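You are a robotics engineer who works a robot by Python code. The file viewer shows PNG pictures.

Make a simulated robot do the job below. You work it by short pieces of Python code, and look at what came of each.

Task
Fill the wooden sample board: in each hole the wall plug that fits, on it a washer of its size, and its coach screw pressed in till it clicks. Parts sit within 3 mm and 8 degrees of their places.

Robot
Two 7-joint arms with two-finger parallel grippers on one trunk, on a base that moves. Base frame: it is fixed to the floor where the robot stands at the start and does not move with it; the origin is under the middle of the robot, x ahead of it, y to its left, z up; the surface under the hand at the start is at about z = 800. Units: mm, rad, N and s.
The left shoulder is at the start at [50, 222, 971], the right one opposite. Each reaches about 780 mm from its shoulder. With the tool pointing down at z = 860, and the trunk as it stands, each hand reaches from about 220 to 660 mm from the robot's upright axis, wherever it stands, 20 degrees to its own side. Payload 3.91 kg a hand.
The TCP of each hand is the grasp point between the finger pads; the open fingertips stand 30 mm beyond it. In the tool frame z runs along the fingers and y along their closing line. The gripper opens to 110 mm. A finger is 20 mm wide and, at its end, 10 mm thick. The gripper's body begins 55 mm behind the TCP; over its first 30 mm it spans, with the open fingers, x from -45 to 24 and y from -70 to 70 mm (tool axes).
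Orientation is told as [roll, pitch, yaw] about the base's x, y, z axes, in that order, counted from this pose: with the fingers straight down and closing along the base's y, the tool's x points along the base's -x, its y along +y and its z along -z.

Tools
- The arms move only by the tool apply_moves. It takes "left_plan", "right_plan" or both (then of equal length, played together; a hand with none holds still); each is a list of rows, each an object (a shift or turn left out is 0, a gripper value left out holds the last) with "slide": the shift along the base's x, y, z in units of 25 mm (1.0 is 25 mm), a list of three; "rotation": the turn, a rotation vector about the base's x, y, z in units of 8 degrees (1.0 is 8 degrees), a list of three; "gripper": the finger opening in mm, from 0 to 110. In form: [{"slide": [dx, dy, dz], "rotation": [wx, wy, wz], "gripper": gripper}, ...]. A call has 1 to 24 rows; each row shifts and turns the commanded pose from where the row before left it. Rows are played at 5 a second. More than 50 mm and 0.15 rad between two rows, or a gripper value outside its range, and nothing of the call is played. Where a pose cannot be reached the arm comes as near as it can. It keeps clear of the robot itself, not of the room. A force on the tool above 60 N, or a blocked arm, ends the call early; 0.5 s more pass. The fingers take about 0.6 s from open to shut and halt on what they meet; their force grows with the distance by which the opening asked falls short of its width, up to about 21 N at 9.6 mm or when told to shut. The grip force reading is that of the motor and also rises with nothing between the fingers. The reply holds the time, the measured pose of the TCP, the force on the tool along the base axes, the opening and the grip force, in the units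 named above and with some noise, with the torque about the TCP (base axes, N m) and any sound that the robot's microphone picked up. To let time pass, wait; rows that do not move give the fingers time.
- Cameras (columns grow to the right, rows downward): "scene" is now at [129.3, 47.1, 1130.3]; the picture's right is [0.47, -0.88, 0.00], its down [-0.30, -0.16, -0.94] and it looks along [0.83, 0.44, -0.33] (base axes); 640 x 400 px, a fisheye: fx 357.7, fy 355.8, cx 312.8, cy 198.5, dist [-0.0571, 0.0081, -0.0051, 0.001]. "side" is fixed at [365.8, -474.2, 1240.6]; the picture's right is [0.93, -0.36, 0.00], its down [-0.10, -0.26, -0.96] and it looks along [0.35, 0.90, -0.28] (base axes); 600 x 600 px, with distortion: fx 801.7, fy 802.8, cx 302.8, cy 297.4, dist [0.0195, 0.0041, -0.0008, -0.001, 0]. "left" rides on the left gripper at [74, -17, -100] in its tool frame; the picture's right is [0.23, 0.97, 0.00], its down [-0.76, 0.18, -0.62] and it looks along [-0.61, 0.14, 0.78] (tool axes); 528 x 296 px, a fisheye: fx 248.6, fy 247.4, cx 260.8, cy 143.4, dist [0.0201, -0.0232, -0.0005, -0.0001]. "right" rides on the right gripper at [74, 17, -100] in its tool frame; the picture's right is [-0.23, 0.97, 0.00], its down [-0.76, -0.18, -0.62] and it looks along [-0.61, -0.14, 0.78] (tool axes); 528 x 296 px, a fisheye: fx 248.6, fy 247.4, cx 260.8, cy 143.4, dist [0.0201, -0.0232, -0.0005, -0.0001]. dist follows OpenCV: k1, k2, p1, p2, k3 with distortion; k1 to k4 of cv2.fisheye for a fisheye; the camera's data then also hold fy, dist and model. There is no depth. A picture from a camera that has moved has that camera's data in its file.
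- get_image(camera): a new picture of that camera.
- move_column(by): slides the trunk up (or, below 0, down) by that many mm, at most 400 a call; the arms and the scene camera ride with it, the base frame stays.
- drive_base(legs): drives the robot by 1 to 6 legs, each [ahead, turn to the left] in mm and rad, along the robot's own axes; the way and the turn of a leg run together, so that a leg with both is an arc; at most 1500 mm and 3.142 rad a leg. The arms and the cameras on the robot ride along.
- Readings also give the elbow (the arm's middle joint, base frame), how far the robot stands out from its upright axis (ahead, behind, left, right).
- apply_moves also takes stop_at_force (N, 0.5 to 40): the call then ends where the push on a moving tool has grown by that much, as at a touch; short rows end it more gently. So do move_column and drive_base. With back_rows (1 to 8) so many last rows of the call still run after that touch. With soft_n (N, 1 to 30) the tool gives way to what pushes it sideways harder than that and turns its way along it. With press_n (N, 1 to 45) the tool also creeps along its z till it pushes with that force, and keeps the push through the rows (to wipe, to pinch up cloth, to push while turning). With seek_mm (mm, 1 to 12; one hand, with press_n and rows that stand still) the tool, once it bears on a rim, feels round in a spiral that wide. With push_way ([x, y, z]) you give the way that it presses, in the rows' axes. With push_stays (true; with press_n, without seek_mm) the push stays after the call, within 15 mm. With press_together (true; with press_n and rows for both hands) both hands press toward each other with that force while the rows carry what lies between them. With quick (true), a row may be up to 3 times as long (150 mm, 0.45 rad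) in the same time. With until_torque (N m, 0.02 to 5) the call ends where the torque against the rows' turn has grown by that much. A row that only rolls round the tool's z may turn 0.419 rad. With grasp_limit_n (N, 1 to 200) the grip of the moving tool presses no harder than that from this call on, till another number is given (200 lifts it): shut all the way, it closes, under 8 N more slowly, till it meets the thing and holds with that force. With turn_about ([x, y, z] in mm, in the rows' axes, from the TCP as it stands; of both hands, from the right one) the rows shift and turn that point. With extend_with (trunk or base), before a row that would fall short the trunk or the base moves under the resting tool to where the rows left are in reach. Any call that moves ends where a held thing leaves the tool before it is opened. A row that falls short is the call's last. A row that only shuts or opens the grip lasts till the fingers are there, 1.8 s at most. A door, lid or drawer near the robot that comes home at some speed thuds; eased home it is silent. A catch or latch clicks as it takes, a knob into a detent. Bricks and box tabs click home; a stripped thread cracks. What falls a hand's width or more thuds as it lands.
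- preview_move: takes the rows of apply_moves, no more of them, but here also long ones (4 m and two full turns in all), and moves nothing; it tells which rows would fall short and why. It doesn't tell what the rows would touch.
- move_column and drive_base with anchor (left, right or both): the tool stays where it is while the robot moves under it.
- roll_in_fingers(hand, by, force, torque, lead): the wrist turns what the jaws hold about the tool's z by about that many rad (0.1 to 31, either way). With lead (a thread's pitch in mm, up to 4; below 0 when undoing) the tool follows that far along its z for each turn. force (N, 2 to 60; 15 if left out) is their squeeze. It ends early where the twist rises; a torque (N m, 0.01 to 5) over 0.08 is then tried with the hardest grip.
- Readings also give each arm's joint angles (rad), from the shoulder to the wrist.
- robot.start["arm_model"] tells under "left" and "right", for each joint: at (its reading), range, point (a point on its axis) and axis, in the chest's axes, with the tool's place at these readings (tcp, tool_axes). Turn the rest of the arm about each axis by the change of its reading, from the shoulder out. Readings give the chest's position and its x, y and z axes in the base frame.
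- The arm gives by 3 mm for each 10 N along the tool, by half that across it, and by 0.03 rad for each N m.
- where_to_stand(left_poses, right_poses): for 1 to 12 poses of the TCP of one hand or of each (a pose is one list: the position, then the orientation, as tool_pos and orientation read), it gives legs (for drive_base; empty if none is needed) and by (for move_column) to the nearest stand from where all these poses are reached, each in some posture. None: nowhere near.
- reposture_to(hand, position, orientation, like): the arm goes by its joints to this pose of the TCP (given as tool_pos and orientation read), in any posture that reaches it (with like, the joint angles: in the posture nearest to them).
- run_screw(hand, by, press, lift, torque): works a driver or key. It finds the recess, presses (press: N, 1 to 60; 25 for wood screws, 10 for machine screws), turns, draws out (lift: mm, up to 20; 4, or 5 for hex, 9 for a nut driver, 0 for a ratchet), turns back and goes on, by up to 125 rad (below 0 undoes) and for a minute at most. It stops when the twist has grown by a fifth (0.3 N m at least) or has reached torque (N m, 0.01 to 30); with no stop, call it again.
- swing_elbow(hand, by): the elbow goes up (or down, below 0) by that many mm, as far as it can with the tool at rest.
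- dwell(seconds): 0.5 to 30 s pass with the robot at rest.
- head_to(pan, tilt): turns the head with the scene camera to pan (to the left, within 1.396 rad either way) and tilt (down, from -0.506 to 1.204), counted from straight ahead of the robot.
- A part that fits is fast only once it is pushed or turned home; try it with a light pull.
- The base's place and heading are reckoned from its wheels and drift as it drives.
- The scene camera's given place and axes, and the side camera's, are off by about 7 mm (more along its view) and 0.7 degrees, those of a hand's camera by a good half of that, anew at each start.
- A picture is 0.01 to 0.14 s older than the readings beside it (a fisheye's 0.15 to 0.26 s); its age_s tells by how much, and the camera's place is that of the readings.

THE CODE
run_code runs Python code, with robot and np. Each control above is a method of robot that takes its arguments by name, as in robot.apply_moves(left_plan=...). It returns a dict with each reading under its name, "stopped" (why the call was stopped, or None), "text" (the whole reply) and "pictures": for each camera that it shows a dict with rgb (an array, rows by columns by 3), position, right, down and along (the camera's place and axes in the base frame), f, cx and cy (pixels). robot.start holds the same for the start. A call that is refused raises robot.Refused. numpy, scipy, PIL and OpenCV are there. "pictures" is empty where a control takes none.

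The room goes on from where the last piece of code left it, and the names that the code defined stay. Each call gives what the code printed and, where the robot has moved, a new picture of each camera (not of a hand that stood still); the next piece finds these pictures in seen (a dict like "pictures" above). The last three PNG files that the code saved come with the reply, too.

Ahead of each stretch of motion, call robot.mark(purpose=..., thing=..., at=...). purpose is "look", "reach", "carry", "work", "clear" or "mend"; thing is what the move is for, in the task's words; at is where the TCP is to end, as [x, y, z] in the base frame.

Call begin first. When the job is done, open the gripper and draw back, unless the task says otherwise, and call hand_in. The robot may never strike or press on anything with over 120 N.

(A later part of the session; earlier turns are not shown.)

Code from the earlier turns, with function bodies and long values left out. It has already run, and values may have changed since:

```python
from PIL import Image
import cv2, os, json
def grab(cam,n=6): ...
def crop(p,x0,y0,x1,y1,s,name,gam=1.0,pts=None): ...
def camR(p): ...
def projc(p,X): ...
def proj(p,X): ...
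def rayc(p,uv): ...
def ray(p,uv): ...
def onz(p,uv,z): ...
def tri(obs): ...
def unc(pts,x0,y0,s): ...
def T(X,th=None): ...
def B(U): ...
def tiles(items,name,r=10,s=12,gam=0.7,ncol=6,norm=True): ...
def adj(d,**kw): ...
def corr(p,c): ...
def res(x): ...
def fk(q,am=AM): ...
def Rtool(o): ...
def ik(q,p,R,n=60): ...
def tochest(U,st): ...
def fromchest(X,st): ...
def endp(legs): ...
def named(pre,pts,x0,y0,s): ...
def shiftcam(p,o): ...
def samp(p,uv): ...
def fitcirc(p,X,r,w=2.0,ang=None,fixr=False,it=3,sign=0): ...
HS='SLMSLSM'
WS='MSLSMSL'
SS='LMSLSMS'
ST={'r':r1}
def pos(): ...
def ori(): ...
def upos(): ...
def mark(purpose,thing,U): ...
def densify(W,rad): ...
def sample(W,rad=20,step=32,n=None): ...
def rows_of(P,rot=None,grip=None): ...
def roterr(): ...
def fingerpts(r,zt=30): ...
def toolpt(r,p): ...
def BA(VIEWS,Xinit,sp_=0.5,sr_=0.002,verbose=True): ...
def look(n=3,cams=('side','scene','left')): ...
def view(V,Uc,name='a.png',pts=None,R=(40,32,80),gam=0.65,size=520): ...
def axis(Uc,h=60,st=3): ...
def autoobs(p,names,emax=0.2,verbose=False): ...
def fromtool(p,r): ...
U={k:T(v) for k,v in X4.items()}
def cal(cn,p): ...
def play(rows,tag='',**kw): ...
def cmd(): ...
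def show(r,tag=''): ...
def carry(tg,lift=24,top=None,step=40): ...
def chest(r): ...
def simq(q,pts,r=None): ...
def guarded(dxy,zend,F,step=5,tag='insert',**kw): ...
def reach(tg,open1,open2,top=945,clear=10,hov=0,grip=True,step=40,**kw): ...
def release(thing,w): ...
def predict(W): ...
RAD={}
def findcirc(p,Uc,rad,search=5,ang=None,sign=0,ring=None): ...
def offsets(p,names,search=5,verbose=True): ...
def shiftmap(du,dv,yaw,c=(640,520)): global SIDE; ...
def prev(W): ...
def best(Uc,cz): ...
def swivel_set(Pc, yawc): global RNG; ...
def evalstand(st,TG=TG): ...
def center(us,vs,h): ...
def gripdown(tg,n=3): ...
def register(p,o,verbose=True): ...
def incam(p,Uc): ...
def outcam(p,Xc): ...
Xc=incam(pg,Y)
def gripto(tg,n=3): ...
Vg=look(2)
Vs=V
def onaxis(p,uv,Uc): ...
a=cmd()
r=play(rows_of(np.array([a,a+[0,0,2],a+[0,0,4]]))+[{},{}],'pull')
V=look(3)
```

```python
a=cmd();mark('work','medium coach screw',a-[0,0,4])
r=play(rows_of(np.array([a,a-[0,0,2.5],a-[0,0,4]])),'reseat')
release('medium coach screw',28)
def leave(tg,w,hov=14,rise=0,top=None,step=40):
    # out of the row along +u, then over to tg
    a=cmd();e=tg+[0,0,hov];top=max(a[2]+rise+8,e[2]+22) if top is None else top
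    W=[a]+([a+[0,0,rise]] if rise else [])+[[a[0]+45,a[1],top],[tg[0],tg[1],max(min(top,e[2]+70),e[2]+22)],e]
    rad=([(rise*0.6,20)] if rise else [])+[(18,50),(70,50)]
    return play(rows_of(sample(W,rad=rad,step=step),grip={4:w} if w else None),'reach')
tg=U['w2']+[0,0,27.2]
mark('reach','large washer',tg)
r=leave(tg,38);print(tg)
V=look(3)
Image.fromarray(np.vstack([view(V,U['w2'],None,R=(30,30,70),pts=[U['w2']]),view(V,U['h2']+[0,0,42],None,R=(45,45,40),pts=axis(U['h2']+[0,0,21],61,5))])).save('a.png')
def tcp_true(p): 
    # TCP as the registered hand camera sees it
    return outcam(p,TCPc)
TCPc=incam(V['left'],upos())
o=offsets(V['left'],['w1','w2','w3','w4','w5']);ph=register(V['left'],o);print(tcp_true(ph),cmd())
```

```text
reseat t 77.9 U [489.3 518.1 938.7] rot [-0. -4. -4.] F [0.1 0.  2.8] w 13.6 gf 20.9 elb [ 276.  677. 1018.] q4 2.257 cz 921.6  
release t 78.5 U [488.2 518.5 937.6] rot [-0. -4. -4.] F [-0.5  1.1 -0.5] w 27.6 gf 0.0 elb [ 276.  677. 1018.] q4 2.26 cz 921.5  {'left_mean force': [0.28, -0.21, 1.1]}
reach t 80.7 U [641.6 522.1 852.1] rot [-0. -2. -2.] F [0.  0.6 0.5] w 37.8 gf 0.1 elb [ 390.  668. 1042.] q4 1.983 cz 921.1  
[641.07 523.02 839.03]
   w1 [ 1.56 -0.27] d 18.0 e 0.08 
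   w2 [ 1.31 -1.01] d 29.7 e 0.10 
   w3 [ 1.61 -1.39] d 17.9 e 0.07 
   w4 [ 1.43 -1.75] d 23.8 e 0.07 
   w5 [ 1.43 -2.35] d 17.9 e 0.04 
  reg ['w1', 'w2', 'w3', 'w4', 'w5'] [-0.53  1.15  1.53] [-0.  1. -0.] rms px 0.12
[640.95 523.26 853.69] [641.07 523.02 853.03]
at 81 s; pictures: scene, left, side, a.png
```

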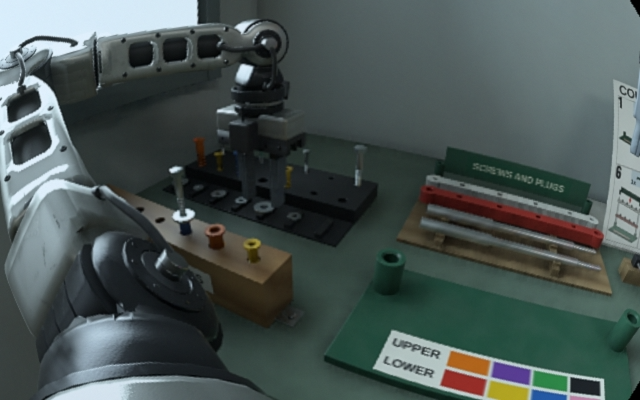

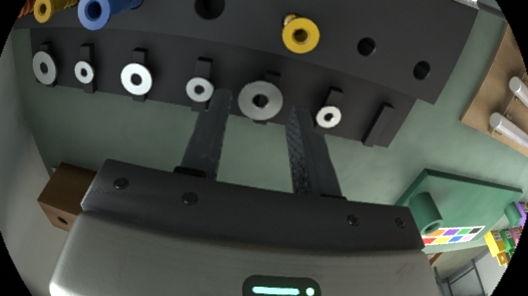

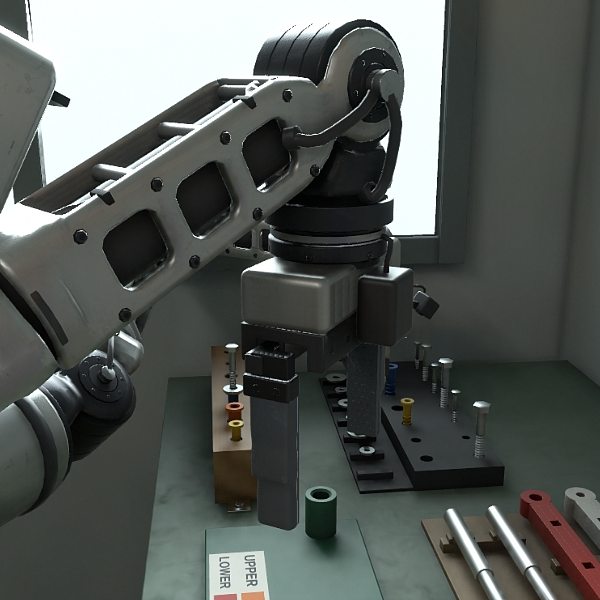

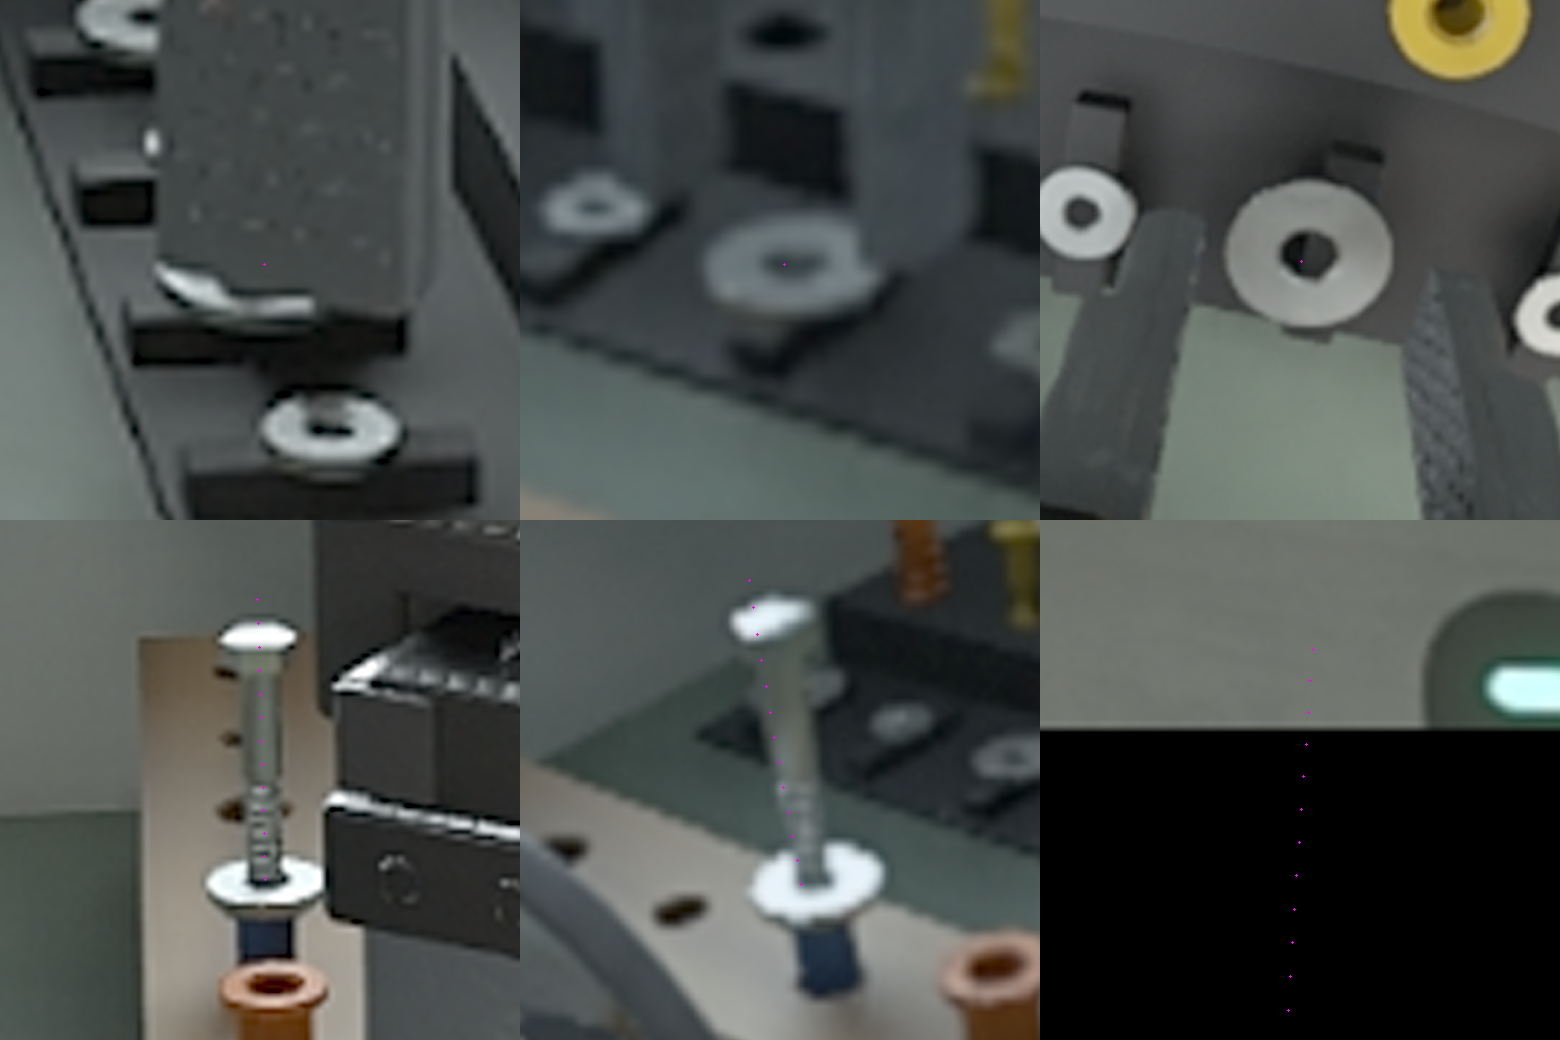

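```python
def bring(tg,lift=10,top=None,step=40):
    a=cmd();top=tg[2]+12 if top is None else top
    W=[a,a+[0,0,lift],[a[0],a[1],top],[tg[0]+60,tg[1],top],[tg[0],tg[1],top],tg]
    return play(rows_of(sample(W,rad=[0,(70,60),(45,25),(30,top-tg[2])],step=step))+[{}],'carry')
LEFTW=['w1','w2','w3','w4','w5','w6'];OPEN=['h3','h4','h5','h6'];WN=dict(S='small',M='medium',L='large')
def regboard(V,verbose=True): return register(V['left'],offsets(V['left'],OPEN,3,verbose=False),verbose)
def take_washer(w,h,d=(0,0,0)):
    global Xc,Vg,V
    nm=WN[WS[int(w[1])]]+' washer'
    r=gripto(U[w]+[0,0,27.2]+np.array(d));LEFTW.remove(w)
    Vg=look(2,('left',));o=offsets(Vg['left'],LEFTW+EXTRA,3,verbose=False)
    pg=register(Vg['left'],o) if len(o)>1 else Vg['left']
    Y,rr,e=findcirc(pg,U[w],RAD[w],3);print('in hand',Y-U[w],rr,e,tcp_true(pg)-cmd());Xc=incam(pg,Y)
    if abs(r['left_grip_width']-(2*RAD[w]-1.3))>1.5: print('BAD GRIP');return
    tg=np.r_[U[h][:2]+(tcp_true(pg)-Y)[:2]*[1,0],878+27.2+8]
    mark('carry',nm,tg-[0,0,8]);bring(tg)
    V=look(3);return check_washer(V,w,h)
def check_washer(V,w,h):
    ph=regboard(V);Yh=outcam(ph,Xc);Y2,rr,e=findcirc(ph,Yh,RAD[w],1.5)
    print('washer rel. hole',Yh-U[h],Y2-U[h],round(rr,2),round(e,2),'tcp-cmd',tcp_true(ph)-cmd())
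    view({**V,'left':ph},U[h]+[0,0,22],R=(30,30,50),pts=axis(U[h],31,3));return Yh-U[h]
EXTRA=[]
e=take_washer('w2','h1')
```

```text
grip t 82.2 U [641.1 522.3 839.3] rot [ 0.  1. -3.] F [ 0.7  0.5 -0.9] w 28.9 gf 21.1 elb [ 390.  665. 1042.] q4 1.998 cz 921.1  
  reg ['w1', 'w3', 'w4', 'w5', 'w6'] [ 0.3   1.6  -1.32] [-2. -1.  0.] rms px 0.13
in hand [0.18 0.49 0.  ] 15.085651207783703 0.20252560534494424 [ 0.39  0.69 -1.05]
carry t 84.6 U [489.  471.8 914.8] rot [ 0.  1. -1.] F [ 0.3 -1.4  0.8] w 28.9 gf 20.5 elb [ 293.  673. 1035.] q4 2.393 cz 921.7  
  reg ['h3', 'h4', 'h5', 'h6'] [-0.34  1.38  0.71] [ 0.  0. -2.] rms px 0.05
washer rel. hole [-0.03  0.3  32.44] [ 0.35  0.23 32.44] 15.3 0.28 tcp-cmd [-0.01  0.43  2.34]
at 85 s; pictures: scene, left, side, a.png
```

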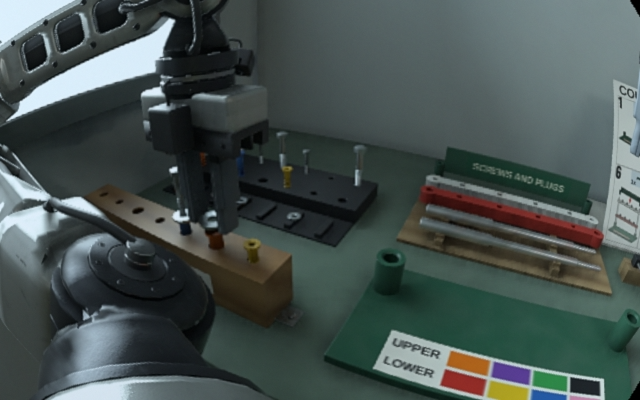

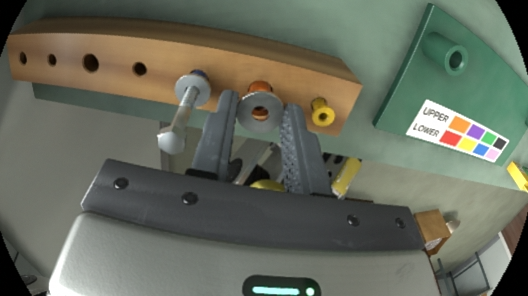

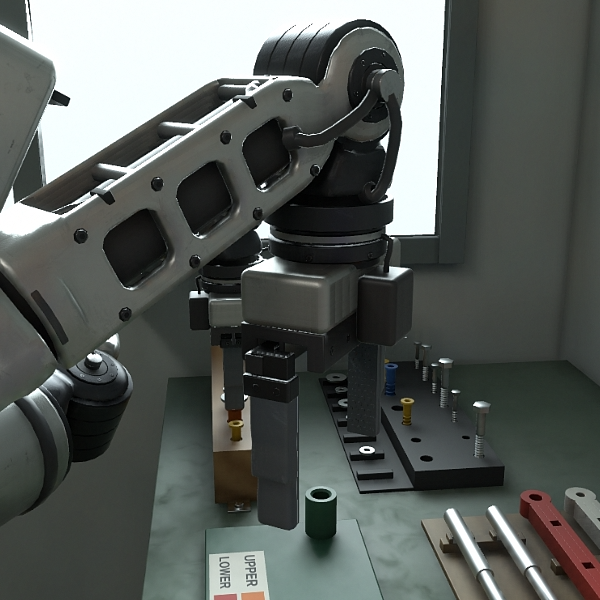

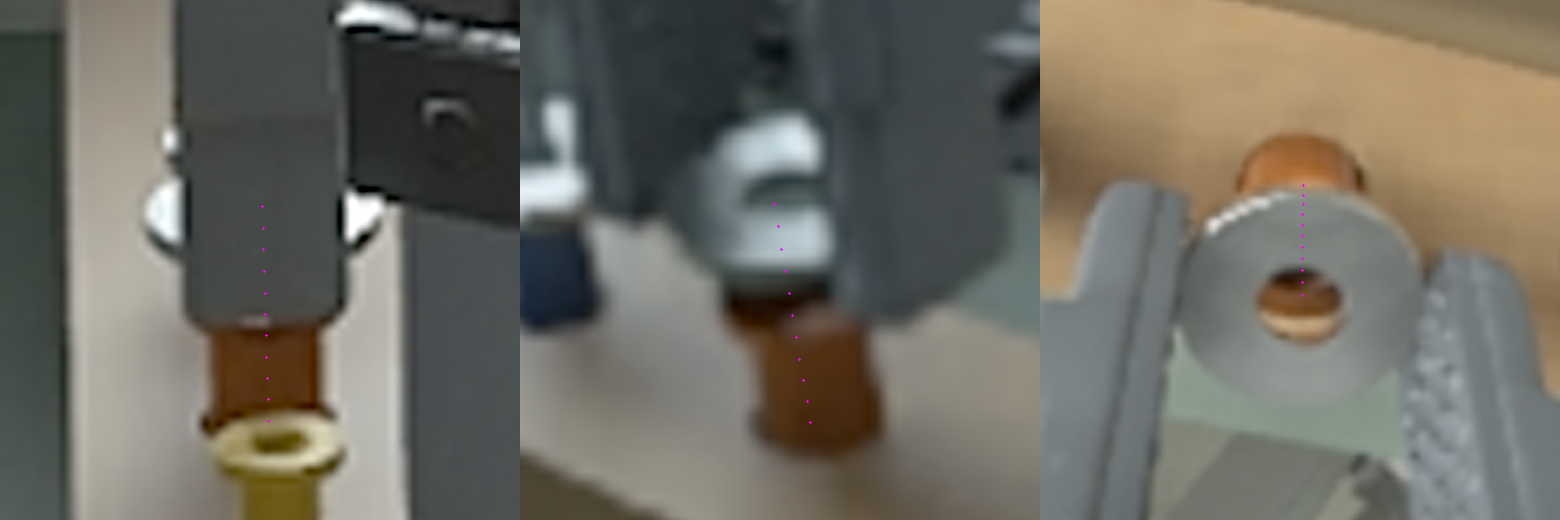

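```python
def setdown(dxy,z=904.2):
    a=cmd();e=np.r_[a[:2]+dxy,z];m=np.r_[e[:2],a[2]-0.4*(a[2]-z)]
    return play(rows_of(np.array([a,m,e+[0,0,1.3],e]))+[{},{}],'set',stop_at_force=8)
r=setdown([0,-0.2])
V=look(2);e=check_washer(V,'w2','h1');os.replace('a.png','b.png')
if np.hypot(*e[:2])<1.3 and e[2]<23:
    release('large washer',37)
    tg=U['w1']+[0,0,27.2];mark('reach','small washer',tg)
    r=leave(tg,32,rise=12)
    V=look(3)
    Image.fromarray(np.vstack([view(V,U['w1'],None,R=(30,30,70),pts=[U['w1']]),view(V,U['h1']+[0,0,21],None,R=(30,30,40),pts=axis(U['h1'],22,3))])).save('a.png')
    o=offsets(V['left'],LEFTW,verbose=False);ph=register(V['left'],o);print(tcp_true(ph)-cmd())
```

```text
set t 85.8 U [488.  471.7 904.7] rot [-0. -1. -3.] F [-0.   0.8  0.2] w 28.9 gf 20.8 elb [ 291.  675. 1030.] q4 2.417 cz 921.7  {'left_mean force': [0.15, -0.12, 0.51]}
  reg ['h3', 'h4', 'h5', 'h6'] [-0.14  1.62 -0.13] [-1.  0. -1.] rms px 0.12
washer rel. hole [-0.72  0.24 21.49] [-0.31  0.37 21.49] 15.16 0.32 tcp-cmd [-0.76  0.6   0.39]
release t 86.4 U [488.  471.7 904.7] rot [-0. -1. -3.] F [-0.9 -0.5  0.7] w 36.8 gf 0.1 elb [ 291.  675. 1030.] q4 2.417 cz 921.7  {'left_mean force': [0.31, -0.09, -0.22]}
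reach t 88.7 U [640.2 472.1 853.2] rot [ 4. -4. -4.] F [ 0.   0.2 -0.2] w 32.0 gf 0.0 elb [ 421.  661. 1035.] q4 2.049 cz 921.7  
  reg ['w1', 'w3', 'w4', 'w5'] [0.22 0.58 3.07] [-1.  0.  0.] rms px 0.08
[0.04 0.07 3.21]
at 89 s; pictures: scene, left, side, b.png, a.png
```

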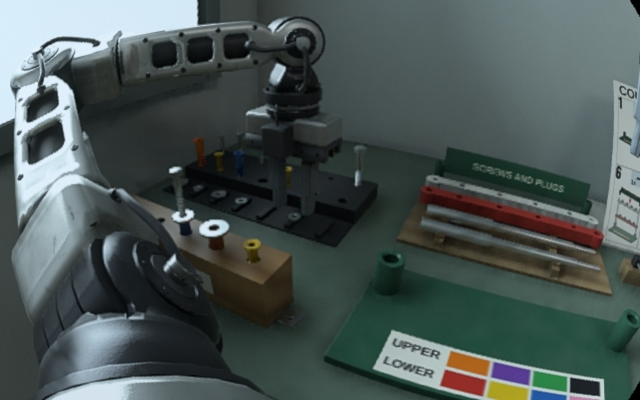

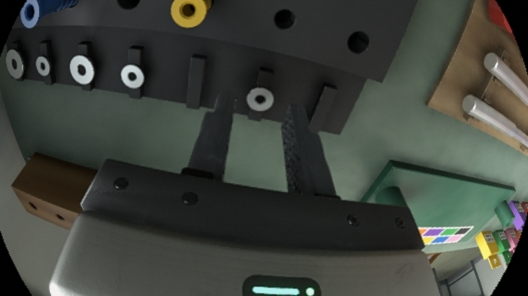

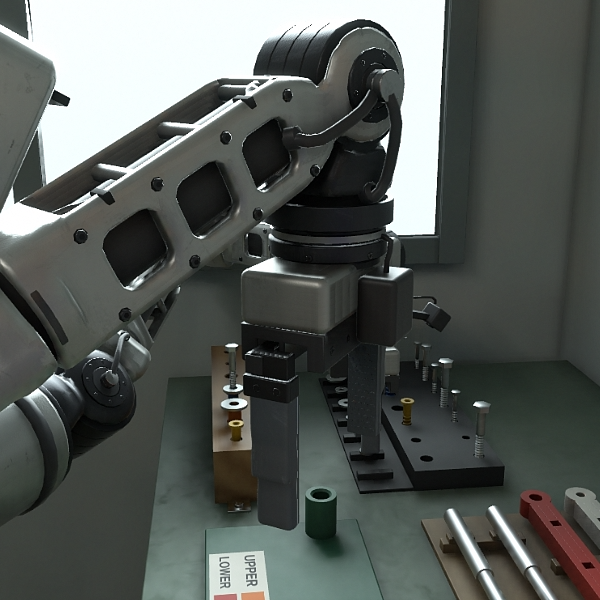

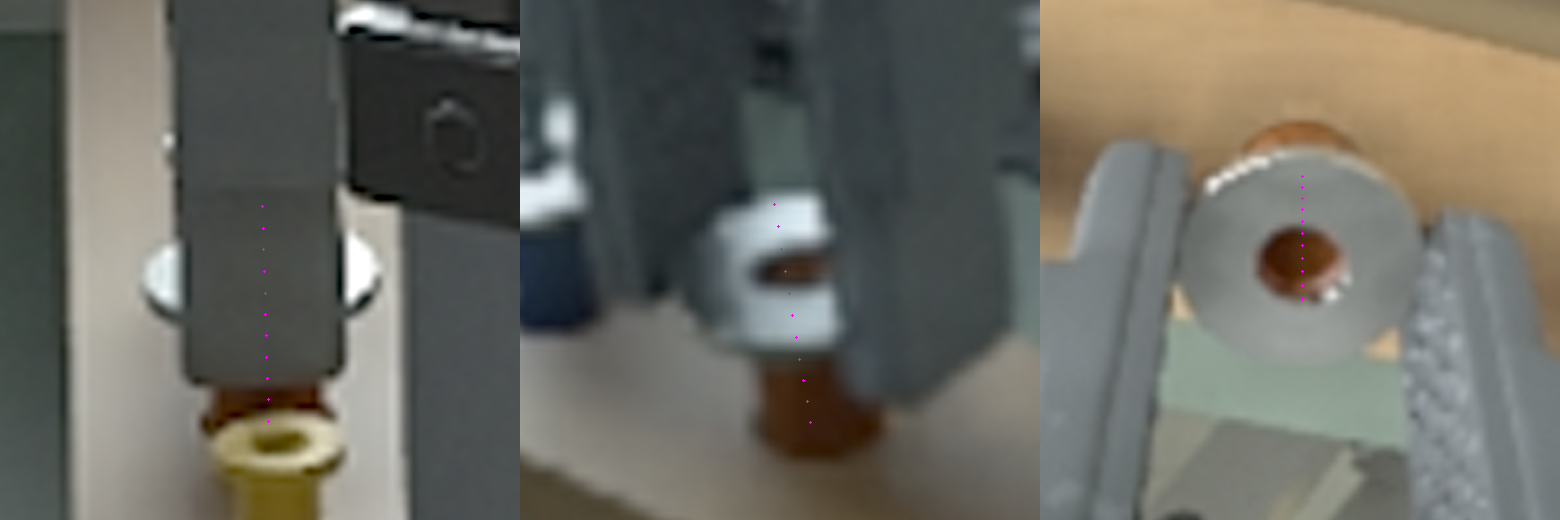

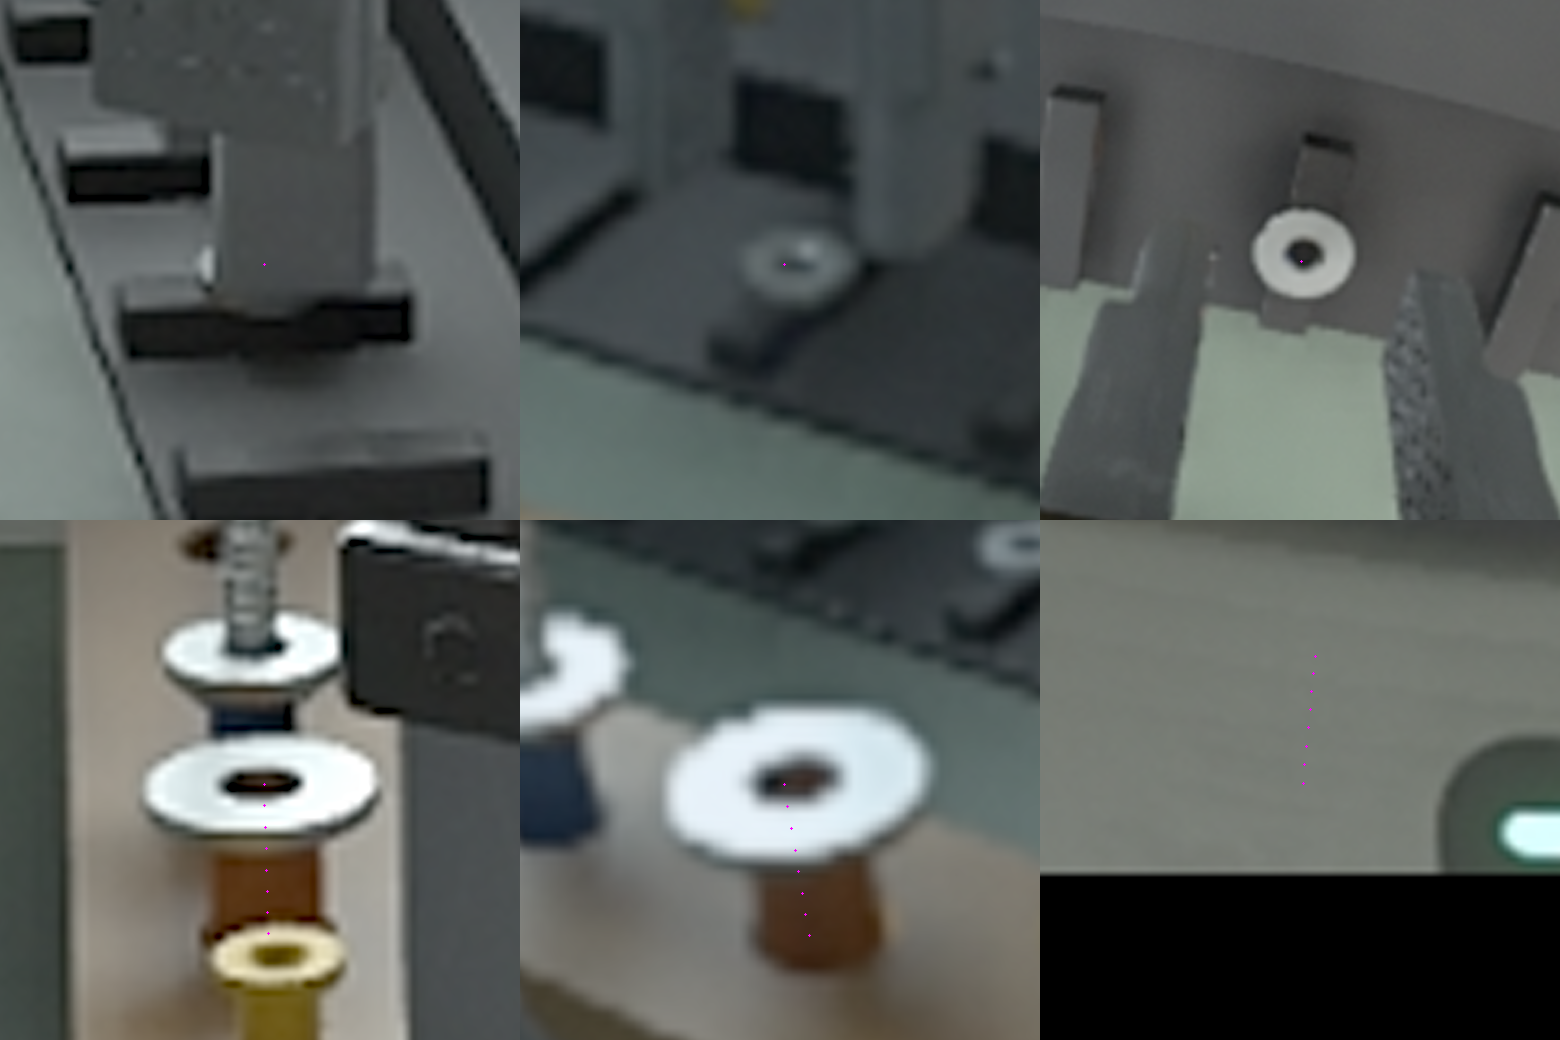

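```python
print('plug top',findcirc(V['side'],U['h0']+[0,0,18],8.1,2)[0]-U['h0'])
e=take_washer('w1','h0',(0,-0.2,1.6))
```

```text
plug top [ 0.07  0.57 18.  ]
grip t 90.1 U [639.  471.1 841. ] rot [ 4. -6. -4.] F [-0.  -0.2  0.6] w 17.0 gf 21.2 elb [ 423.  660. 1032.] q4 2.066 cz 921.7  
  reg ['w3', 'w4', 'w5'] [ 0.51  1.89 -1.47] [-0. -1.  0.] rms px 0.04
in hand [-0.05  0.37  0.  ] 8.949121649584907 0.2265731823048027 [-0.74  0.6  -1.22]
carry t 92.8 U [488.  426.6 914. ] rot [ 4. -6. -2.] F [ 0.8 -0.1 -0.3] w 17.0 gf 20.5 elb [ 335.  669. 1050.] q4 2.433 cz 921.7  
  reg ['h3', 'h5'] [-0.98  1.22 -0.84] [-2.  0. -0.] rms px 0.07
washer rel. hole [-0.52  0.49 28.71] [-0.74  0.49 28.71] 8.77 0.28 tcp-cmd [-0.5   0.57  0.02]
at 93 s; pictures: scene, left, side, a.png
```

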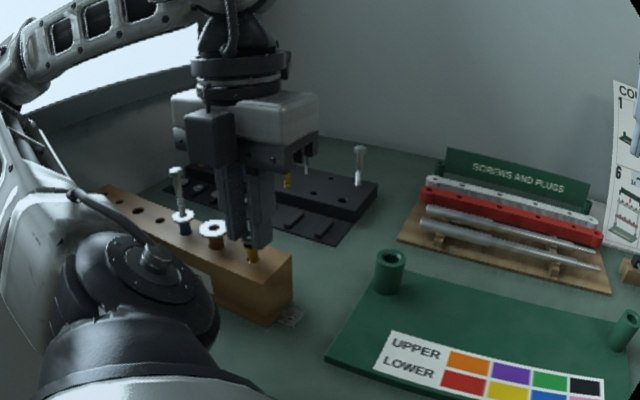

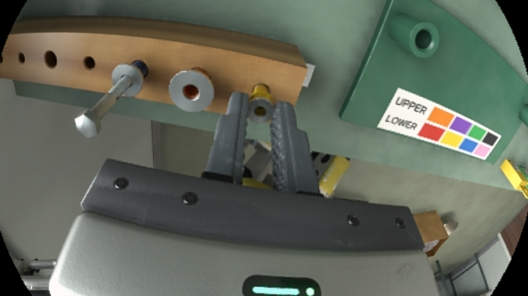

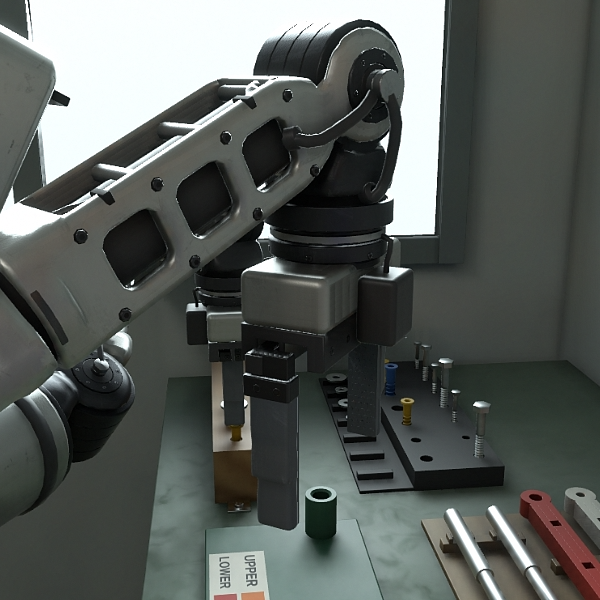

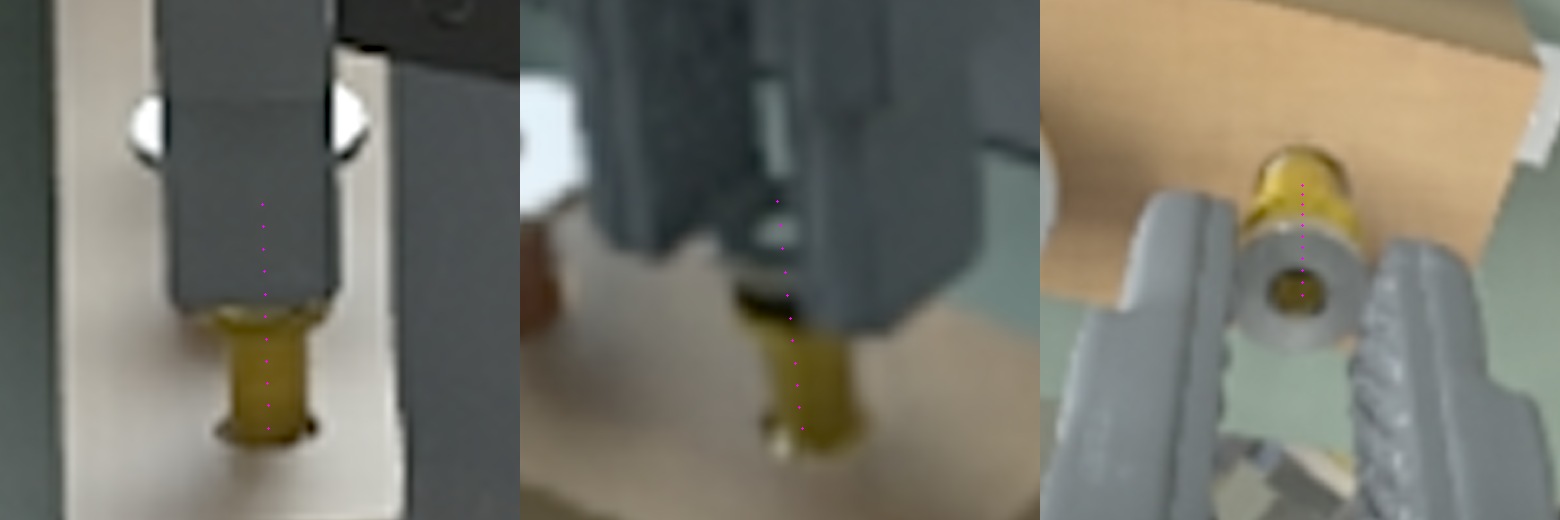

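```python
r=setdown([0.9,-0.3],905.6)
V=look(2);e=check_washer(V,'w1','h0');os.replace('a.png','b.png')
if np.hypot(*e[:2])<1.3 and e[2]<23:
    release('small washer',26)
    tg=U['s2']+[0,0,27.2];mark('reach','small coach screw',tg)
    r=leave(tg,None,rise=12,top=935)
    V=look(3)
    Image.fromarray(np.vstack([view(V,U['s2'],None,R=(30,30,70),pts=[U['s2']]),view(V,U['h0']+[0,0,21],None,R=(30,30,40),pts=axis(U['h0'],22,3))])).save('a.png')
```

```text
set t 93.9 U [488.6 426.6 906.3] rot [ 4. -6. -2.] F [ 0.6 -0.2  3.5] w 17.0 gf 21.2 elb [ 340.  669. 1049.] q4 2.45 cz 921.7  {'left_mean force': [-0.23, 0.27, 2.66]}
  reg ['h3', 'h4', 'h5'] [-0.72  1.09 -0.21] [-0.  0. -1.] rms px 0.33
washer rel. hole [ 0.35  0.52 21.61] [ 0.1   0.49 21.61] 8.73 0.23 tcp-cmd [-0.52  0.87  0.53]
release t 94.5 U [488.9 426.5 905.6] rot [ 4. -3. -0.] F [ 1.3 -1.   0. ] w 26.4 gf 0.1 elb [ 340.  669. 1049.] q4 2.452 cz 921.6  {'left_mean force': [-0.05, -0.13, 1.03]}
reach t 97.4 U [757.  518.3 902.2] rot [ 4. -3. -2.] F [0.2 0.5 0.1] w 26.4 gf 0.1 elb [ 488.  616. 1057.] q4 1.401 cz 921.6
at 97 s; pictures: scene, left, side, b.png, a.png
```

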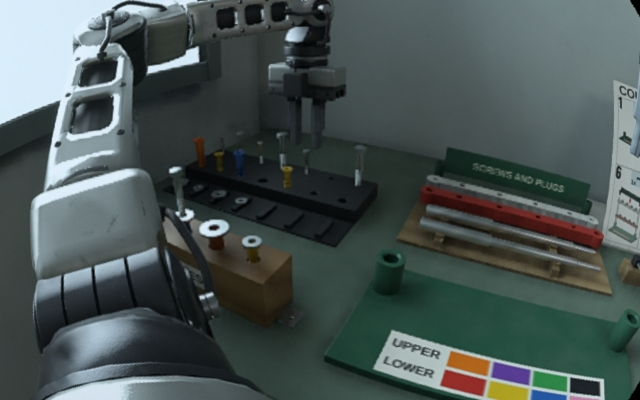

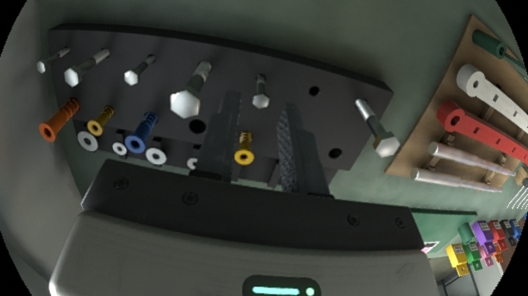

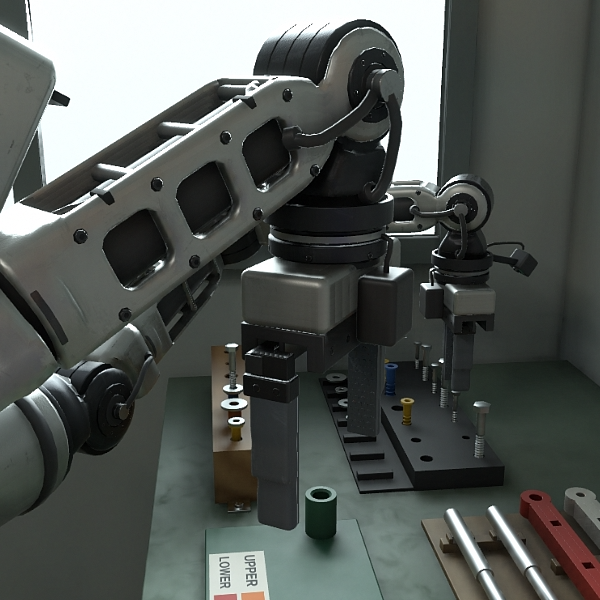

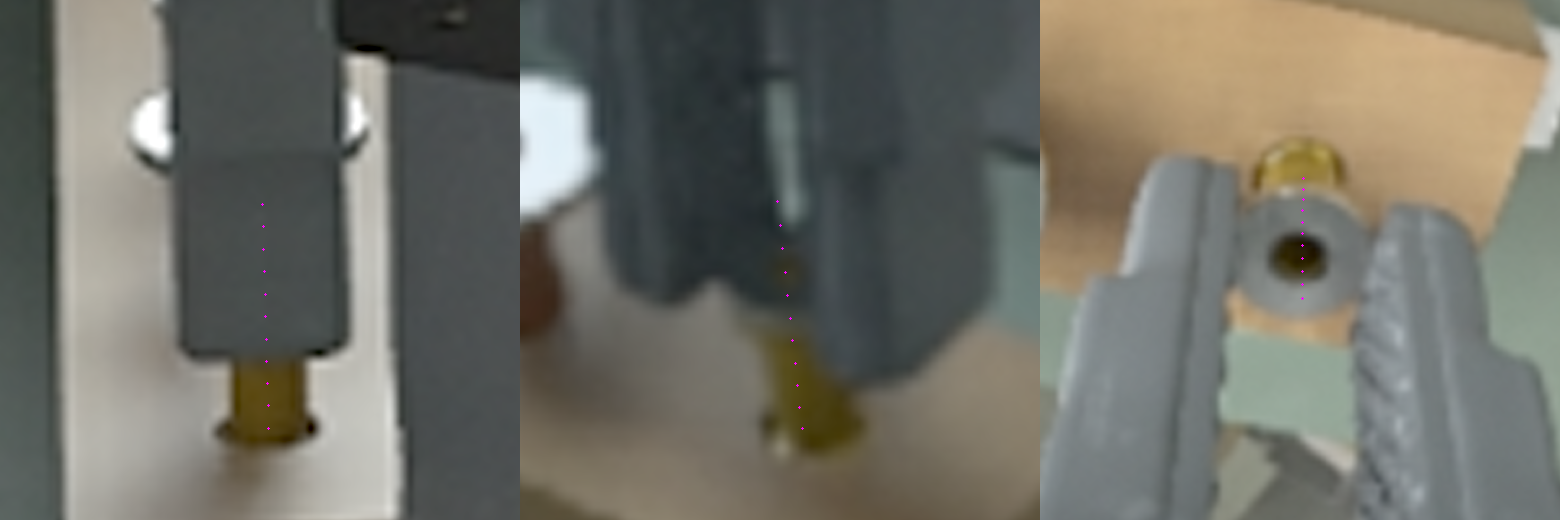

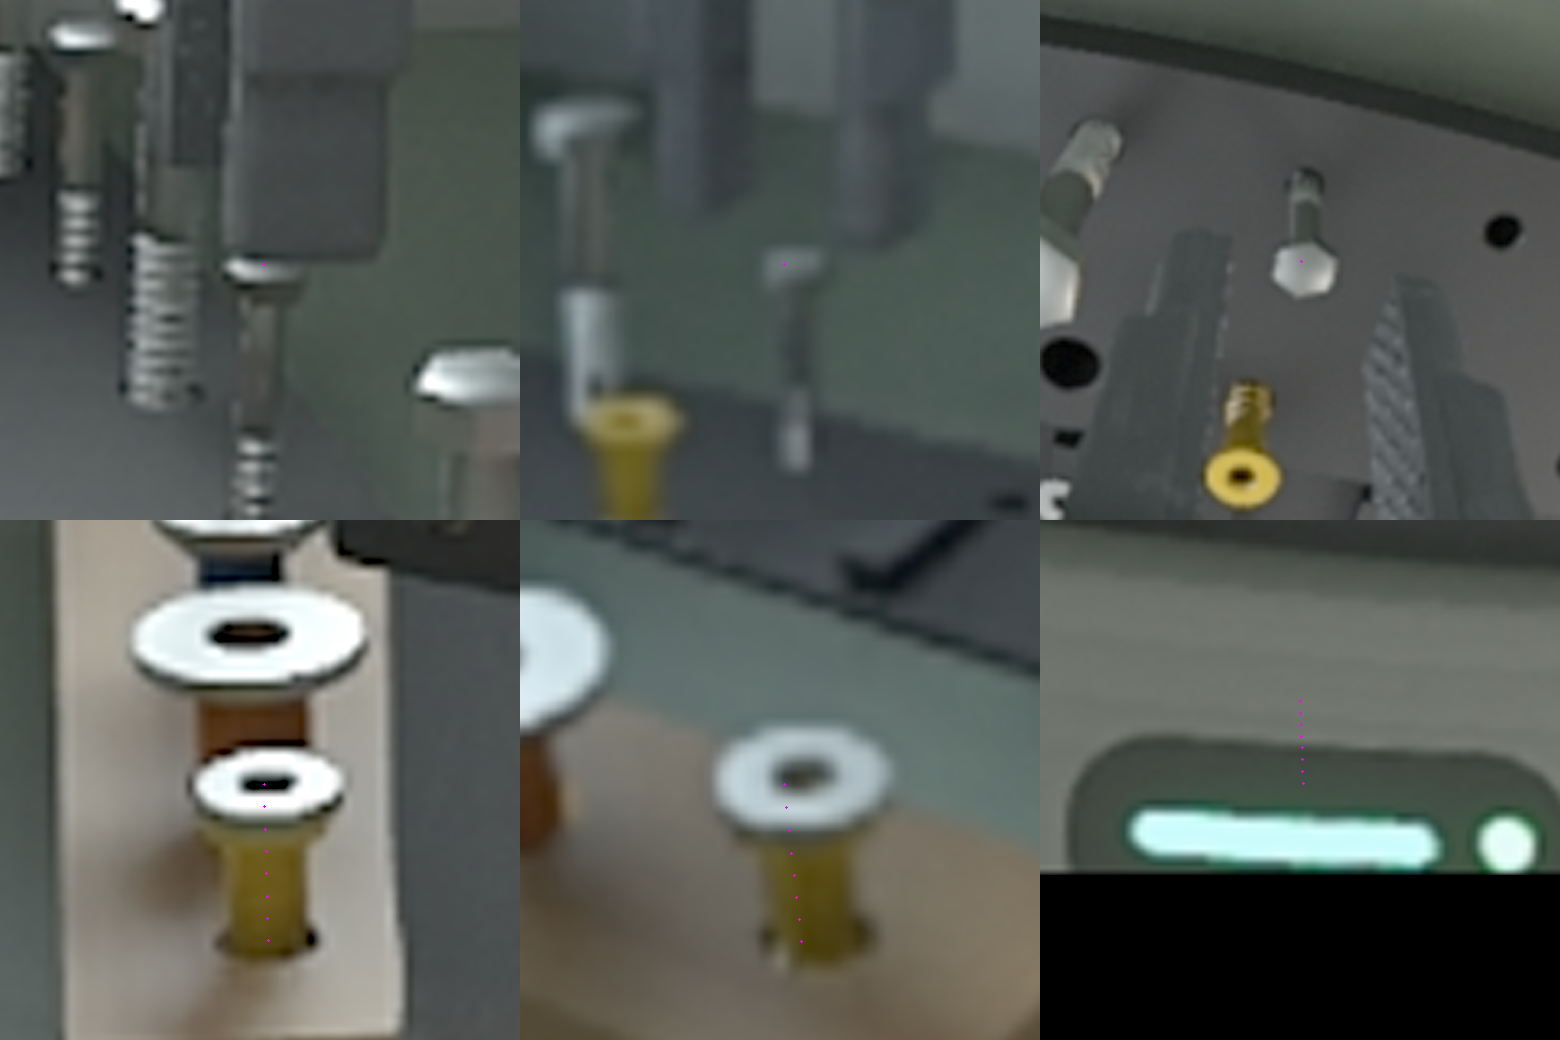

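```python
SR=dict(S=6.5,M=8.5,L=11);SL=dict(S=59.5,M=71,L=82);PL=dict(S=49.5,M=59.5,L=69.5)
OBS={k:(U[k],RAD[k]) for k in ['p2','p4','p5','p6']+LEFTW}
OBS.update({k:(U[k],SR[SS[int(k[1])]]) for k in ['s0','s2','s3','s4','s5','s6']})
OBS['b0']=(U['h0']+[0,0,21],9);OBS['b1']=(U['h1']+[0,0,21],15);OBS['b2']=(U['h2']+[0,0,21],12);OBS['c2']=(U['h2']+[0,0,74],8.5)
def clearance(P,w,held=None,skip=()):
    P=np.concatenate([np.linspace(a,b,12) for a,b in zip(P[:-1],P[1:])]);out={}
    boxes=[(-10,10,s*w/2,s*(w/2+10),-32) for s in(1,-1)]+[(-12,12,s*w/2,s*(w/2+15),-12) for s in(1,-1)]+[(-45,24,-62,62,53),(55,105,-10,45,75)]
    def dist(b,c,rad):
        dx=np.maximum(np.maximum(P[:,0]+b[0]-c[0],c[0]-P[:,0]-b[1]),0);y0,y1=sorted(b[2:4]);dy=np.maximum(np.maximum(P[:,1]+y0-c[1],c[1]-P[:,1]-y1),0)
        return np.maximum(np.hypot(dx,dy)-rad,P[:,2]+b[4]-c[2]).min()
    if held: boxes.append((-held[0],held[0],-held[0],held[0],-held[1]))
    for k,(c,rad) in OBS.items():
        if k not in skip: out[k]=min(dist(b,c,rad) for b in boxes)
    out['board']=min(np.maximum(P[:,0]+b[0]-514,P[:,2]+b[4]-857).min() for b in boxes)
    s=sorted(out.items(),key=lambda x:x[1])[:3];print('  clear',[(k,round(float(v),1)) for k,v in s]);return s[0][1]
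def checked(P,w,held=None,skip=(),tag='',tail=(),grip=None,lim=3.5):
    assert clearance(P,w,held,skip)>lim,'path too close'
    rows=rows_of(P,grip=grip)+list(tail);t=robot.preview_move(left_plan=rows)['text'];assert t.startswith('every row'),t
    return play(rows,tag)
def bring(tg,lift=10,top=None,step=40,held=None,via=60):
    a=cmd();top=tg[2]+12 if top is None else top
    W=[a,a+[0,0,lift],[a[0],a[1],top],[tg[0]+via,tg[1],top],[tg[0],tg[1],top],tg]
    return checked(sample(W,rad=[0,(70,60),(45,25),(30,top-tg[2])],step=step),ST['r']['left_grip_width'],held,tag='carry',tail=[{},{}])
def leave(tg,w,hov=14,rise=0,top=None,step=40,skip=(),close=False,via=45,drop=22):
    a=cmd();e=tg+[0,0,hov];top=max(a[2]+rise+8,e[2]+drop) if top is None else top
    W=[a]+([a+[0,0,rise]] if rise else [])+[[a[0]+via,a[1],top],[tg[0],tg[1],max(min(top,e[2]+70),e[2]+drop)],e]
    rad=([(rise*0.6,20)] if rise else [])+[(18,50),(70,50)]
    if close: W.append(tg);rad.append(0)
    P=sample(W,rad=rad,step=step)
    if len(P)>23: P=sample(W,rad=rad,n=22)
    return checked(P,max(w or 0,ST['r']['left_grip_width']),None,skip,'reach',[{},{'gripper':0}] if close else [],{5:w} if w else None,lim=2.5)
def take_screw(s,h,d=(0,0,0),gripped=False):
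    global V,Vg
    sz=SS[int(s[1])];assert sz==HS[int(h[1])]
    if not gripped: gripto(U[s]+[0,0,24]+np.array(d),n=4)
    r=ST['r'];OBS.pop(s,None)
    if abs(r['left_grip_width']-dict(S=10.3,M=13.8,L=17.5)[sz])>2.2: print('BAD GRIP');V=look(2);view(V,U[s],R=(30,30,50));return
    tg=np.r_[U[h][:2]+[0.3,-0.3],878+SL[sz]+24+7]
    mark('carry',WN[sz]+' coach screw',tg-[0,0,26]);bring(tg,lift=24,top=tg[2]+5,held=(5,SL[sz]+24))
    V=look(4);ph=regboard(V);print('tcp-cmd',tcp_true(ph)-cmd())
    view({**V,'left':ph},U[h]+[0,0,40],R=(32,40,40),pts=axis(U[h]+[0,0,21],71,5))
take_screw('s2','h0',(0.3,-0.3,0))
```

```text
grip t 99.0 U [759.  517.4 885.4] rot [ 2. -7. -0.] F [ 0.2 -0.5  0.2] w 10.1 gf 21.3 elb [ 489.  617. 1050.] q4 1.431 cz 921.6  
  clear [('b0', 7.1), ('s3', 15.3), ('b1', 26.1)]
carry t 102.4 U [489.3 426.  969.1] rot [ 3. -3.  1.] F [-0.1  0.6 -0.6] w 10.1 gf 20.8 elb [ 327.  654. 1080.] q4 2.258 cz 921.2  {'left_mean force': [0.1, 0.03, -0.41]}
  reg ['h3', 'h4', 'h5', 'h6'] [-0.36  0.31  0.29] [-0.  0. -1.] rms px 0.09
tcp-cmd [ 0.4  -0.39  0.92]
at 102 s; pictures: scene, left, side, a.png
```

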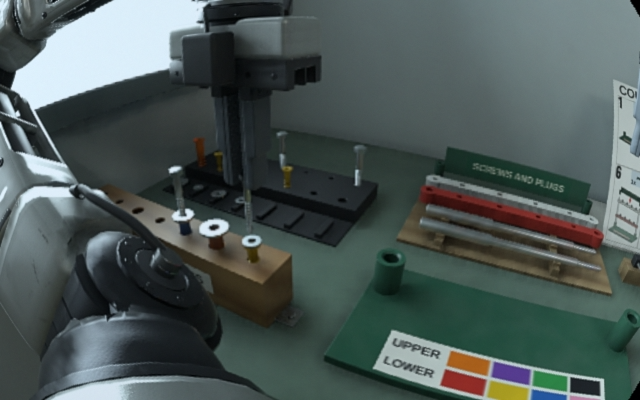

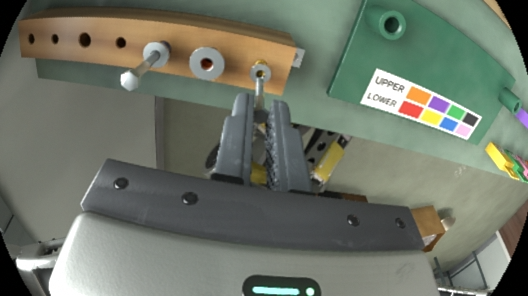

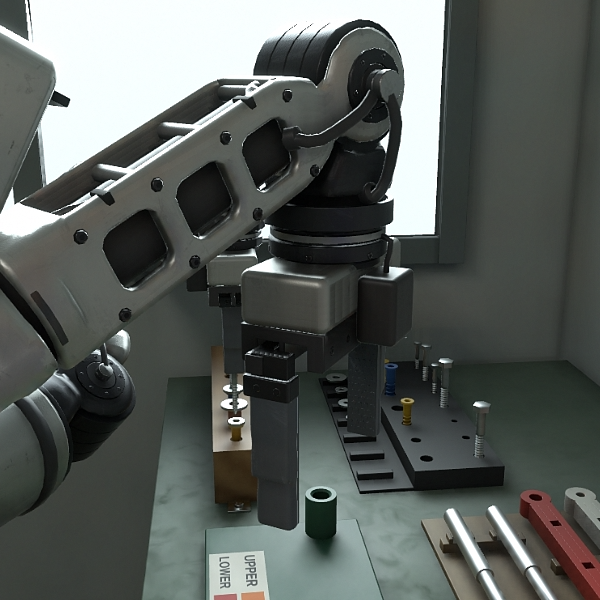

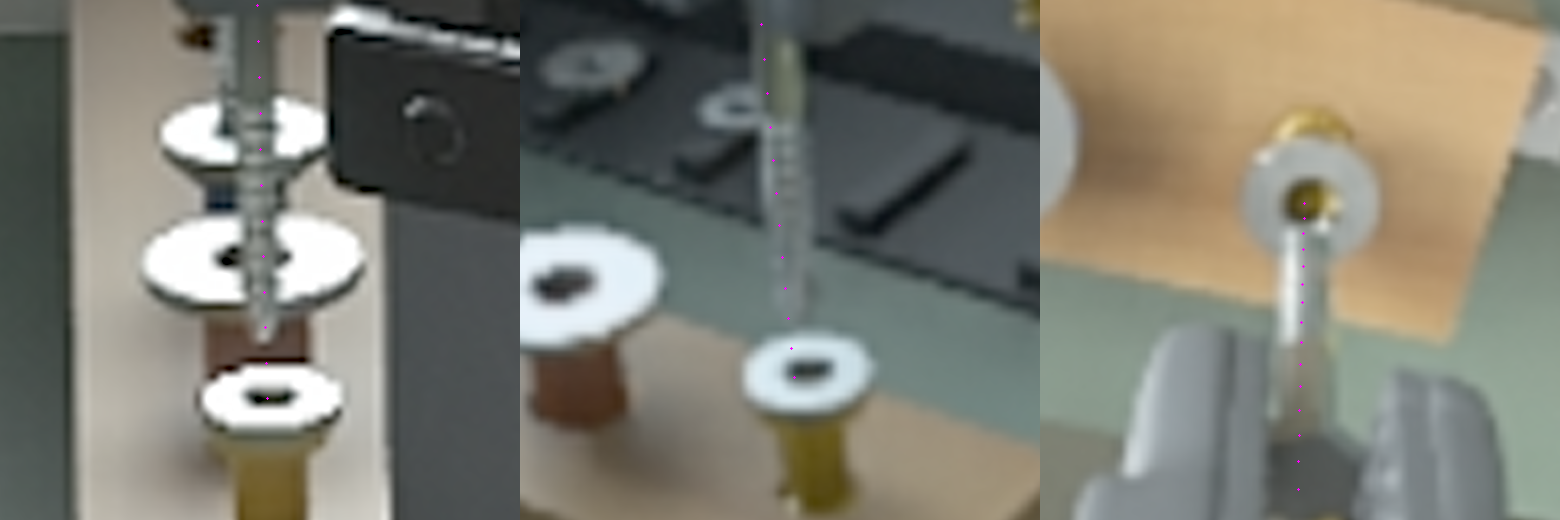

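```python
def press_screw(h,dxy,over=8):
    global V,Vs
    sz=HS[int(h[1])];nm=WN[sz]+' coach screw';seat=878+SL[sz]-19+24
    mark('work',nm,np.r_[cmd()[:2]+dxy,seat])
    a=cmd();b=a+[dxy[0],dxy[1],-3.5];e=np.r_[b[:2],seat-over];n=int(np.ceil((b[2]-e[2])/4.5))
    r=play(rows_of(np.r_[[a],np.linspace(b,e,n+1)])+[{},{}],'press',stop_at_force=22)
    if r['stopped']: ST['cmd']=np.r_[e[:2],upos()[2]]
    Vs=look(2);ph=regboard(Vs);z=tcp_true(ph)[2];print('true z',z,'cmd',cmd())
    i1=view({**Vs,'left':ph},U[h]+[0,0,30],None,R=(32,40,45),pts=axis(U[h]+[0,0,21],71,5))
    if r.get('heard'):
        a=cmd();z=0.5*(z+upos()[2]);ST['seat']=z;e=np.r_[a[:2],z+3]
        mark('work',nm,e);play(rows_of(sample([a,e],n=3))+[{},{}],'pull')
        V=look(2);ph=regboard(V);i1=np.vstack([i1,view({**V,'left':ph},U[h]+[0,0,30],None,R=(32,40,45),pts=axis(U[h]+[0,0,21],71,5))])
    Image.fromarray(i1).save('a.png')
press_screw('h0',[0.6,-0.3])
```

```text
press t 104.6 U [490.1 425.2 938.3] rot [ 1. -8.  3.] F [-0.4 -0.3 11.1] w 10.1 gf 21.2 elb [ 331.  660. 1067.] q4 2.356 cz 921.2  {'left_mean force': [0.23, -0.4, 10.99], 'heard': 'snap'}
  reg ['h3', 'h4', 'h5', 'h6'] [-0.38  0.28 -0.03] [1. 0. 2.] rms px 0.13
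true z 938.2763172892937 cmd [489.04 426.5  934.5 ]
pull t 105.7 U [488.  425.9 942. ] rot [ 4. -4.  1.] F [ 0.  -0.4  0.2] w 10.1 gf 21.0 elb [ 328.  659. 1067.] q4 2.346 cz 921.1  {'left_mean force': [0.31, -0.3, -0.35]}
  reg ['h3', 'h4', 'h5', 'h6'] [ 1.1  -0.25 -0.81] [-0. -1.  1.] rms px 0.15
at 106 s; pictures: scene, left, side, a.png
```

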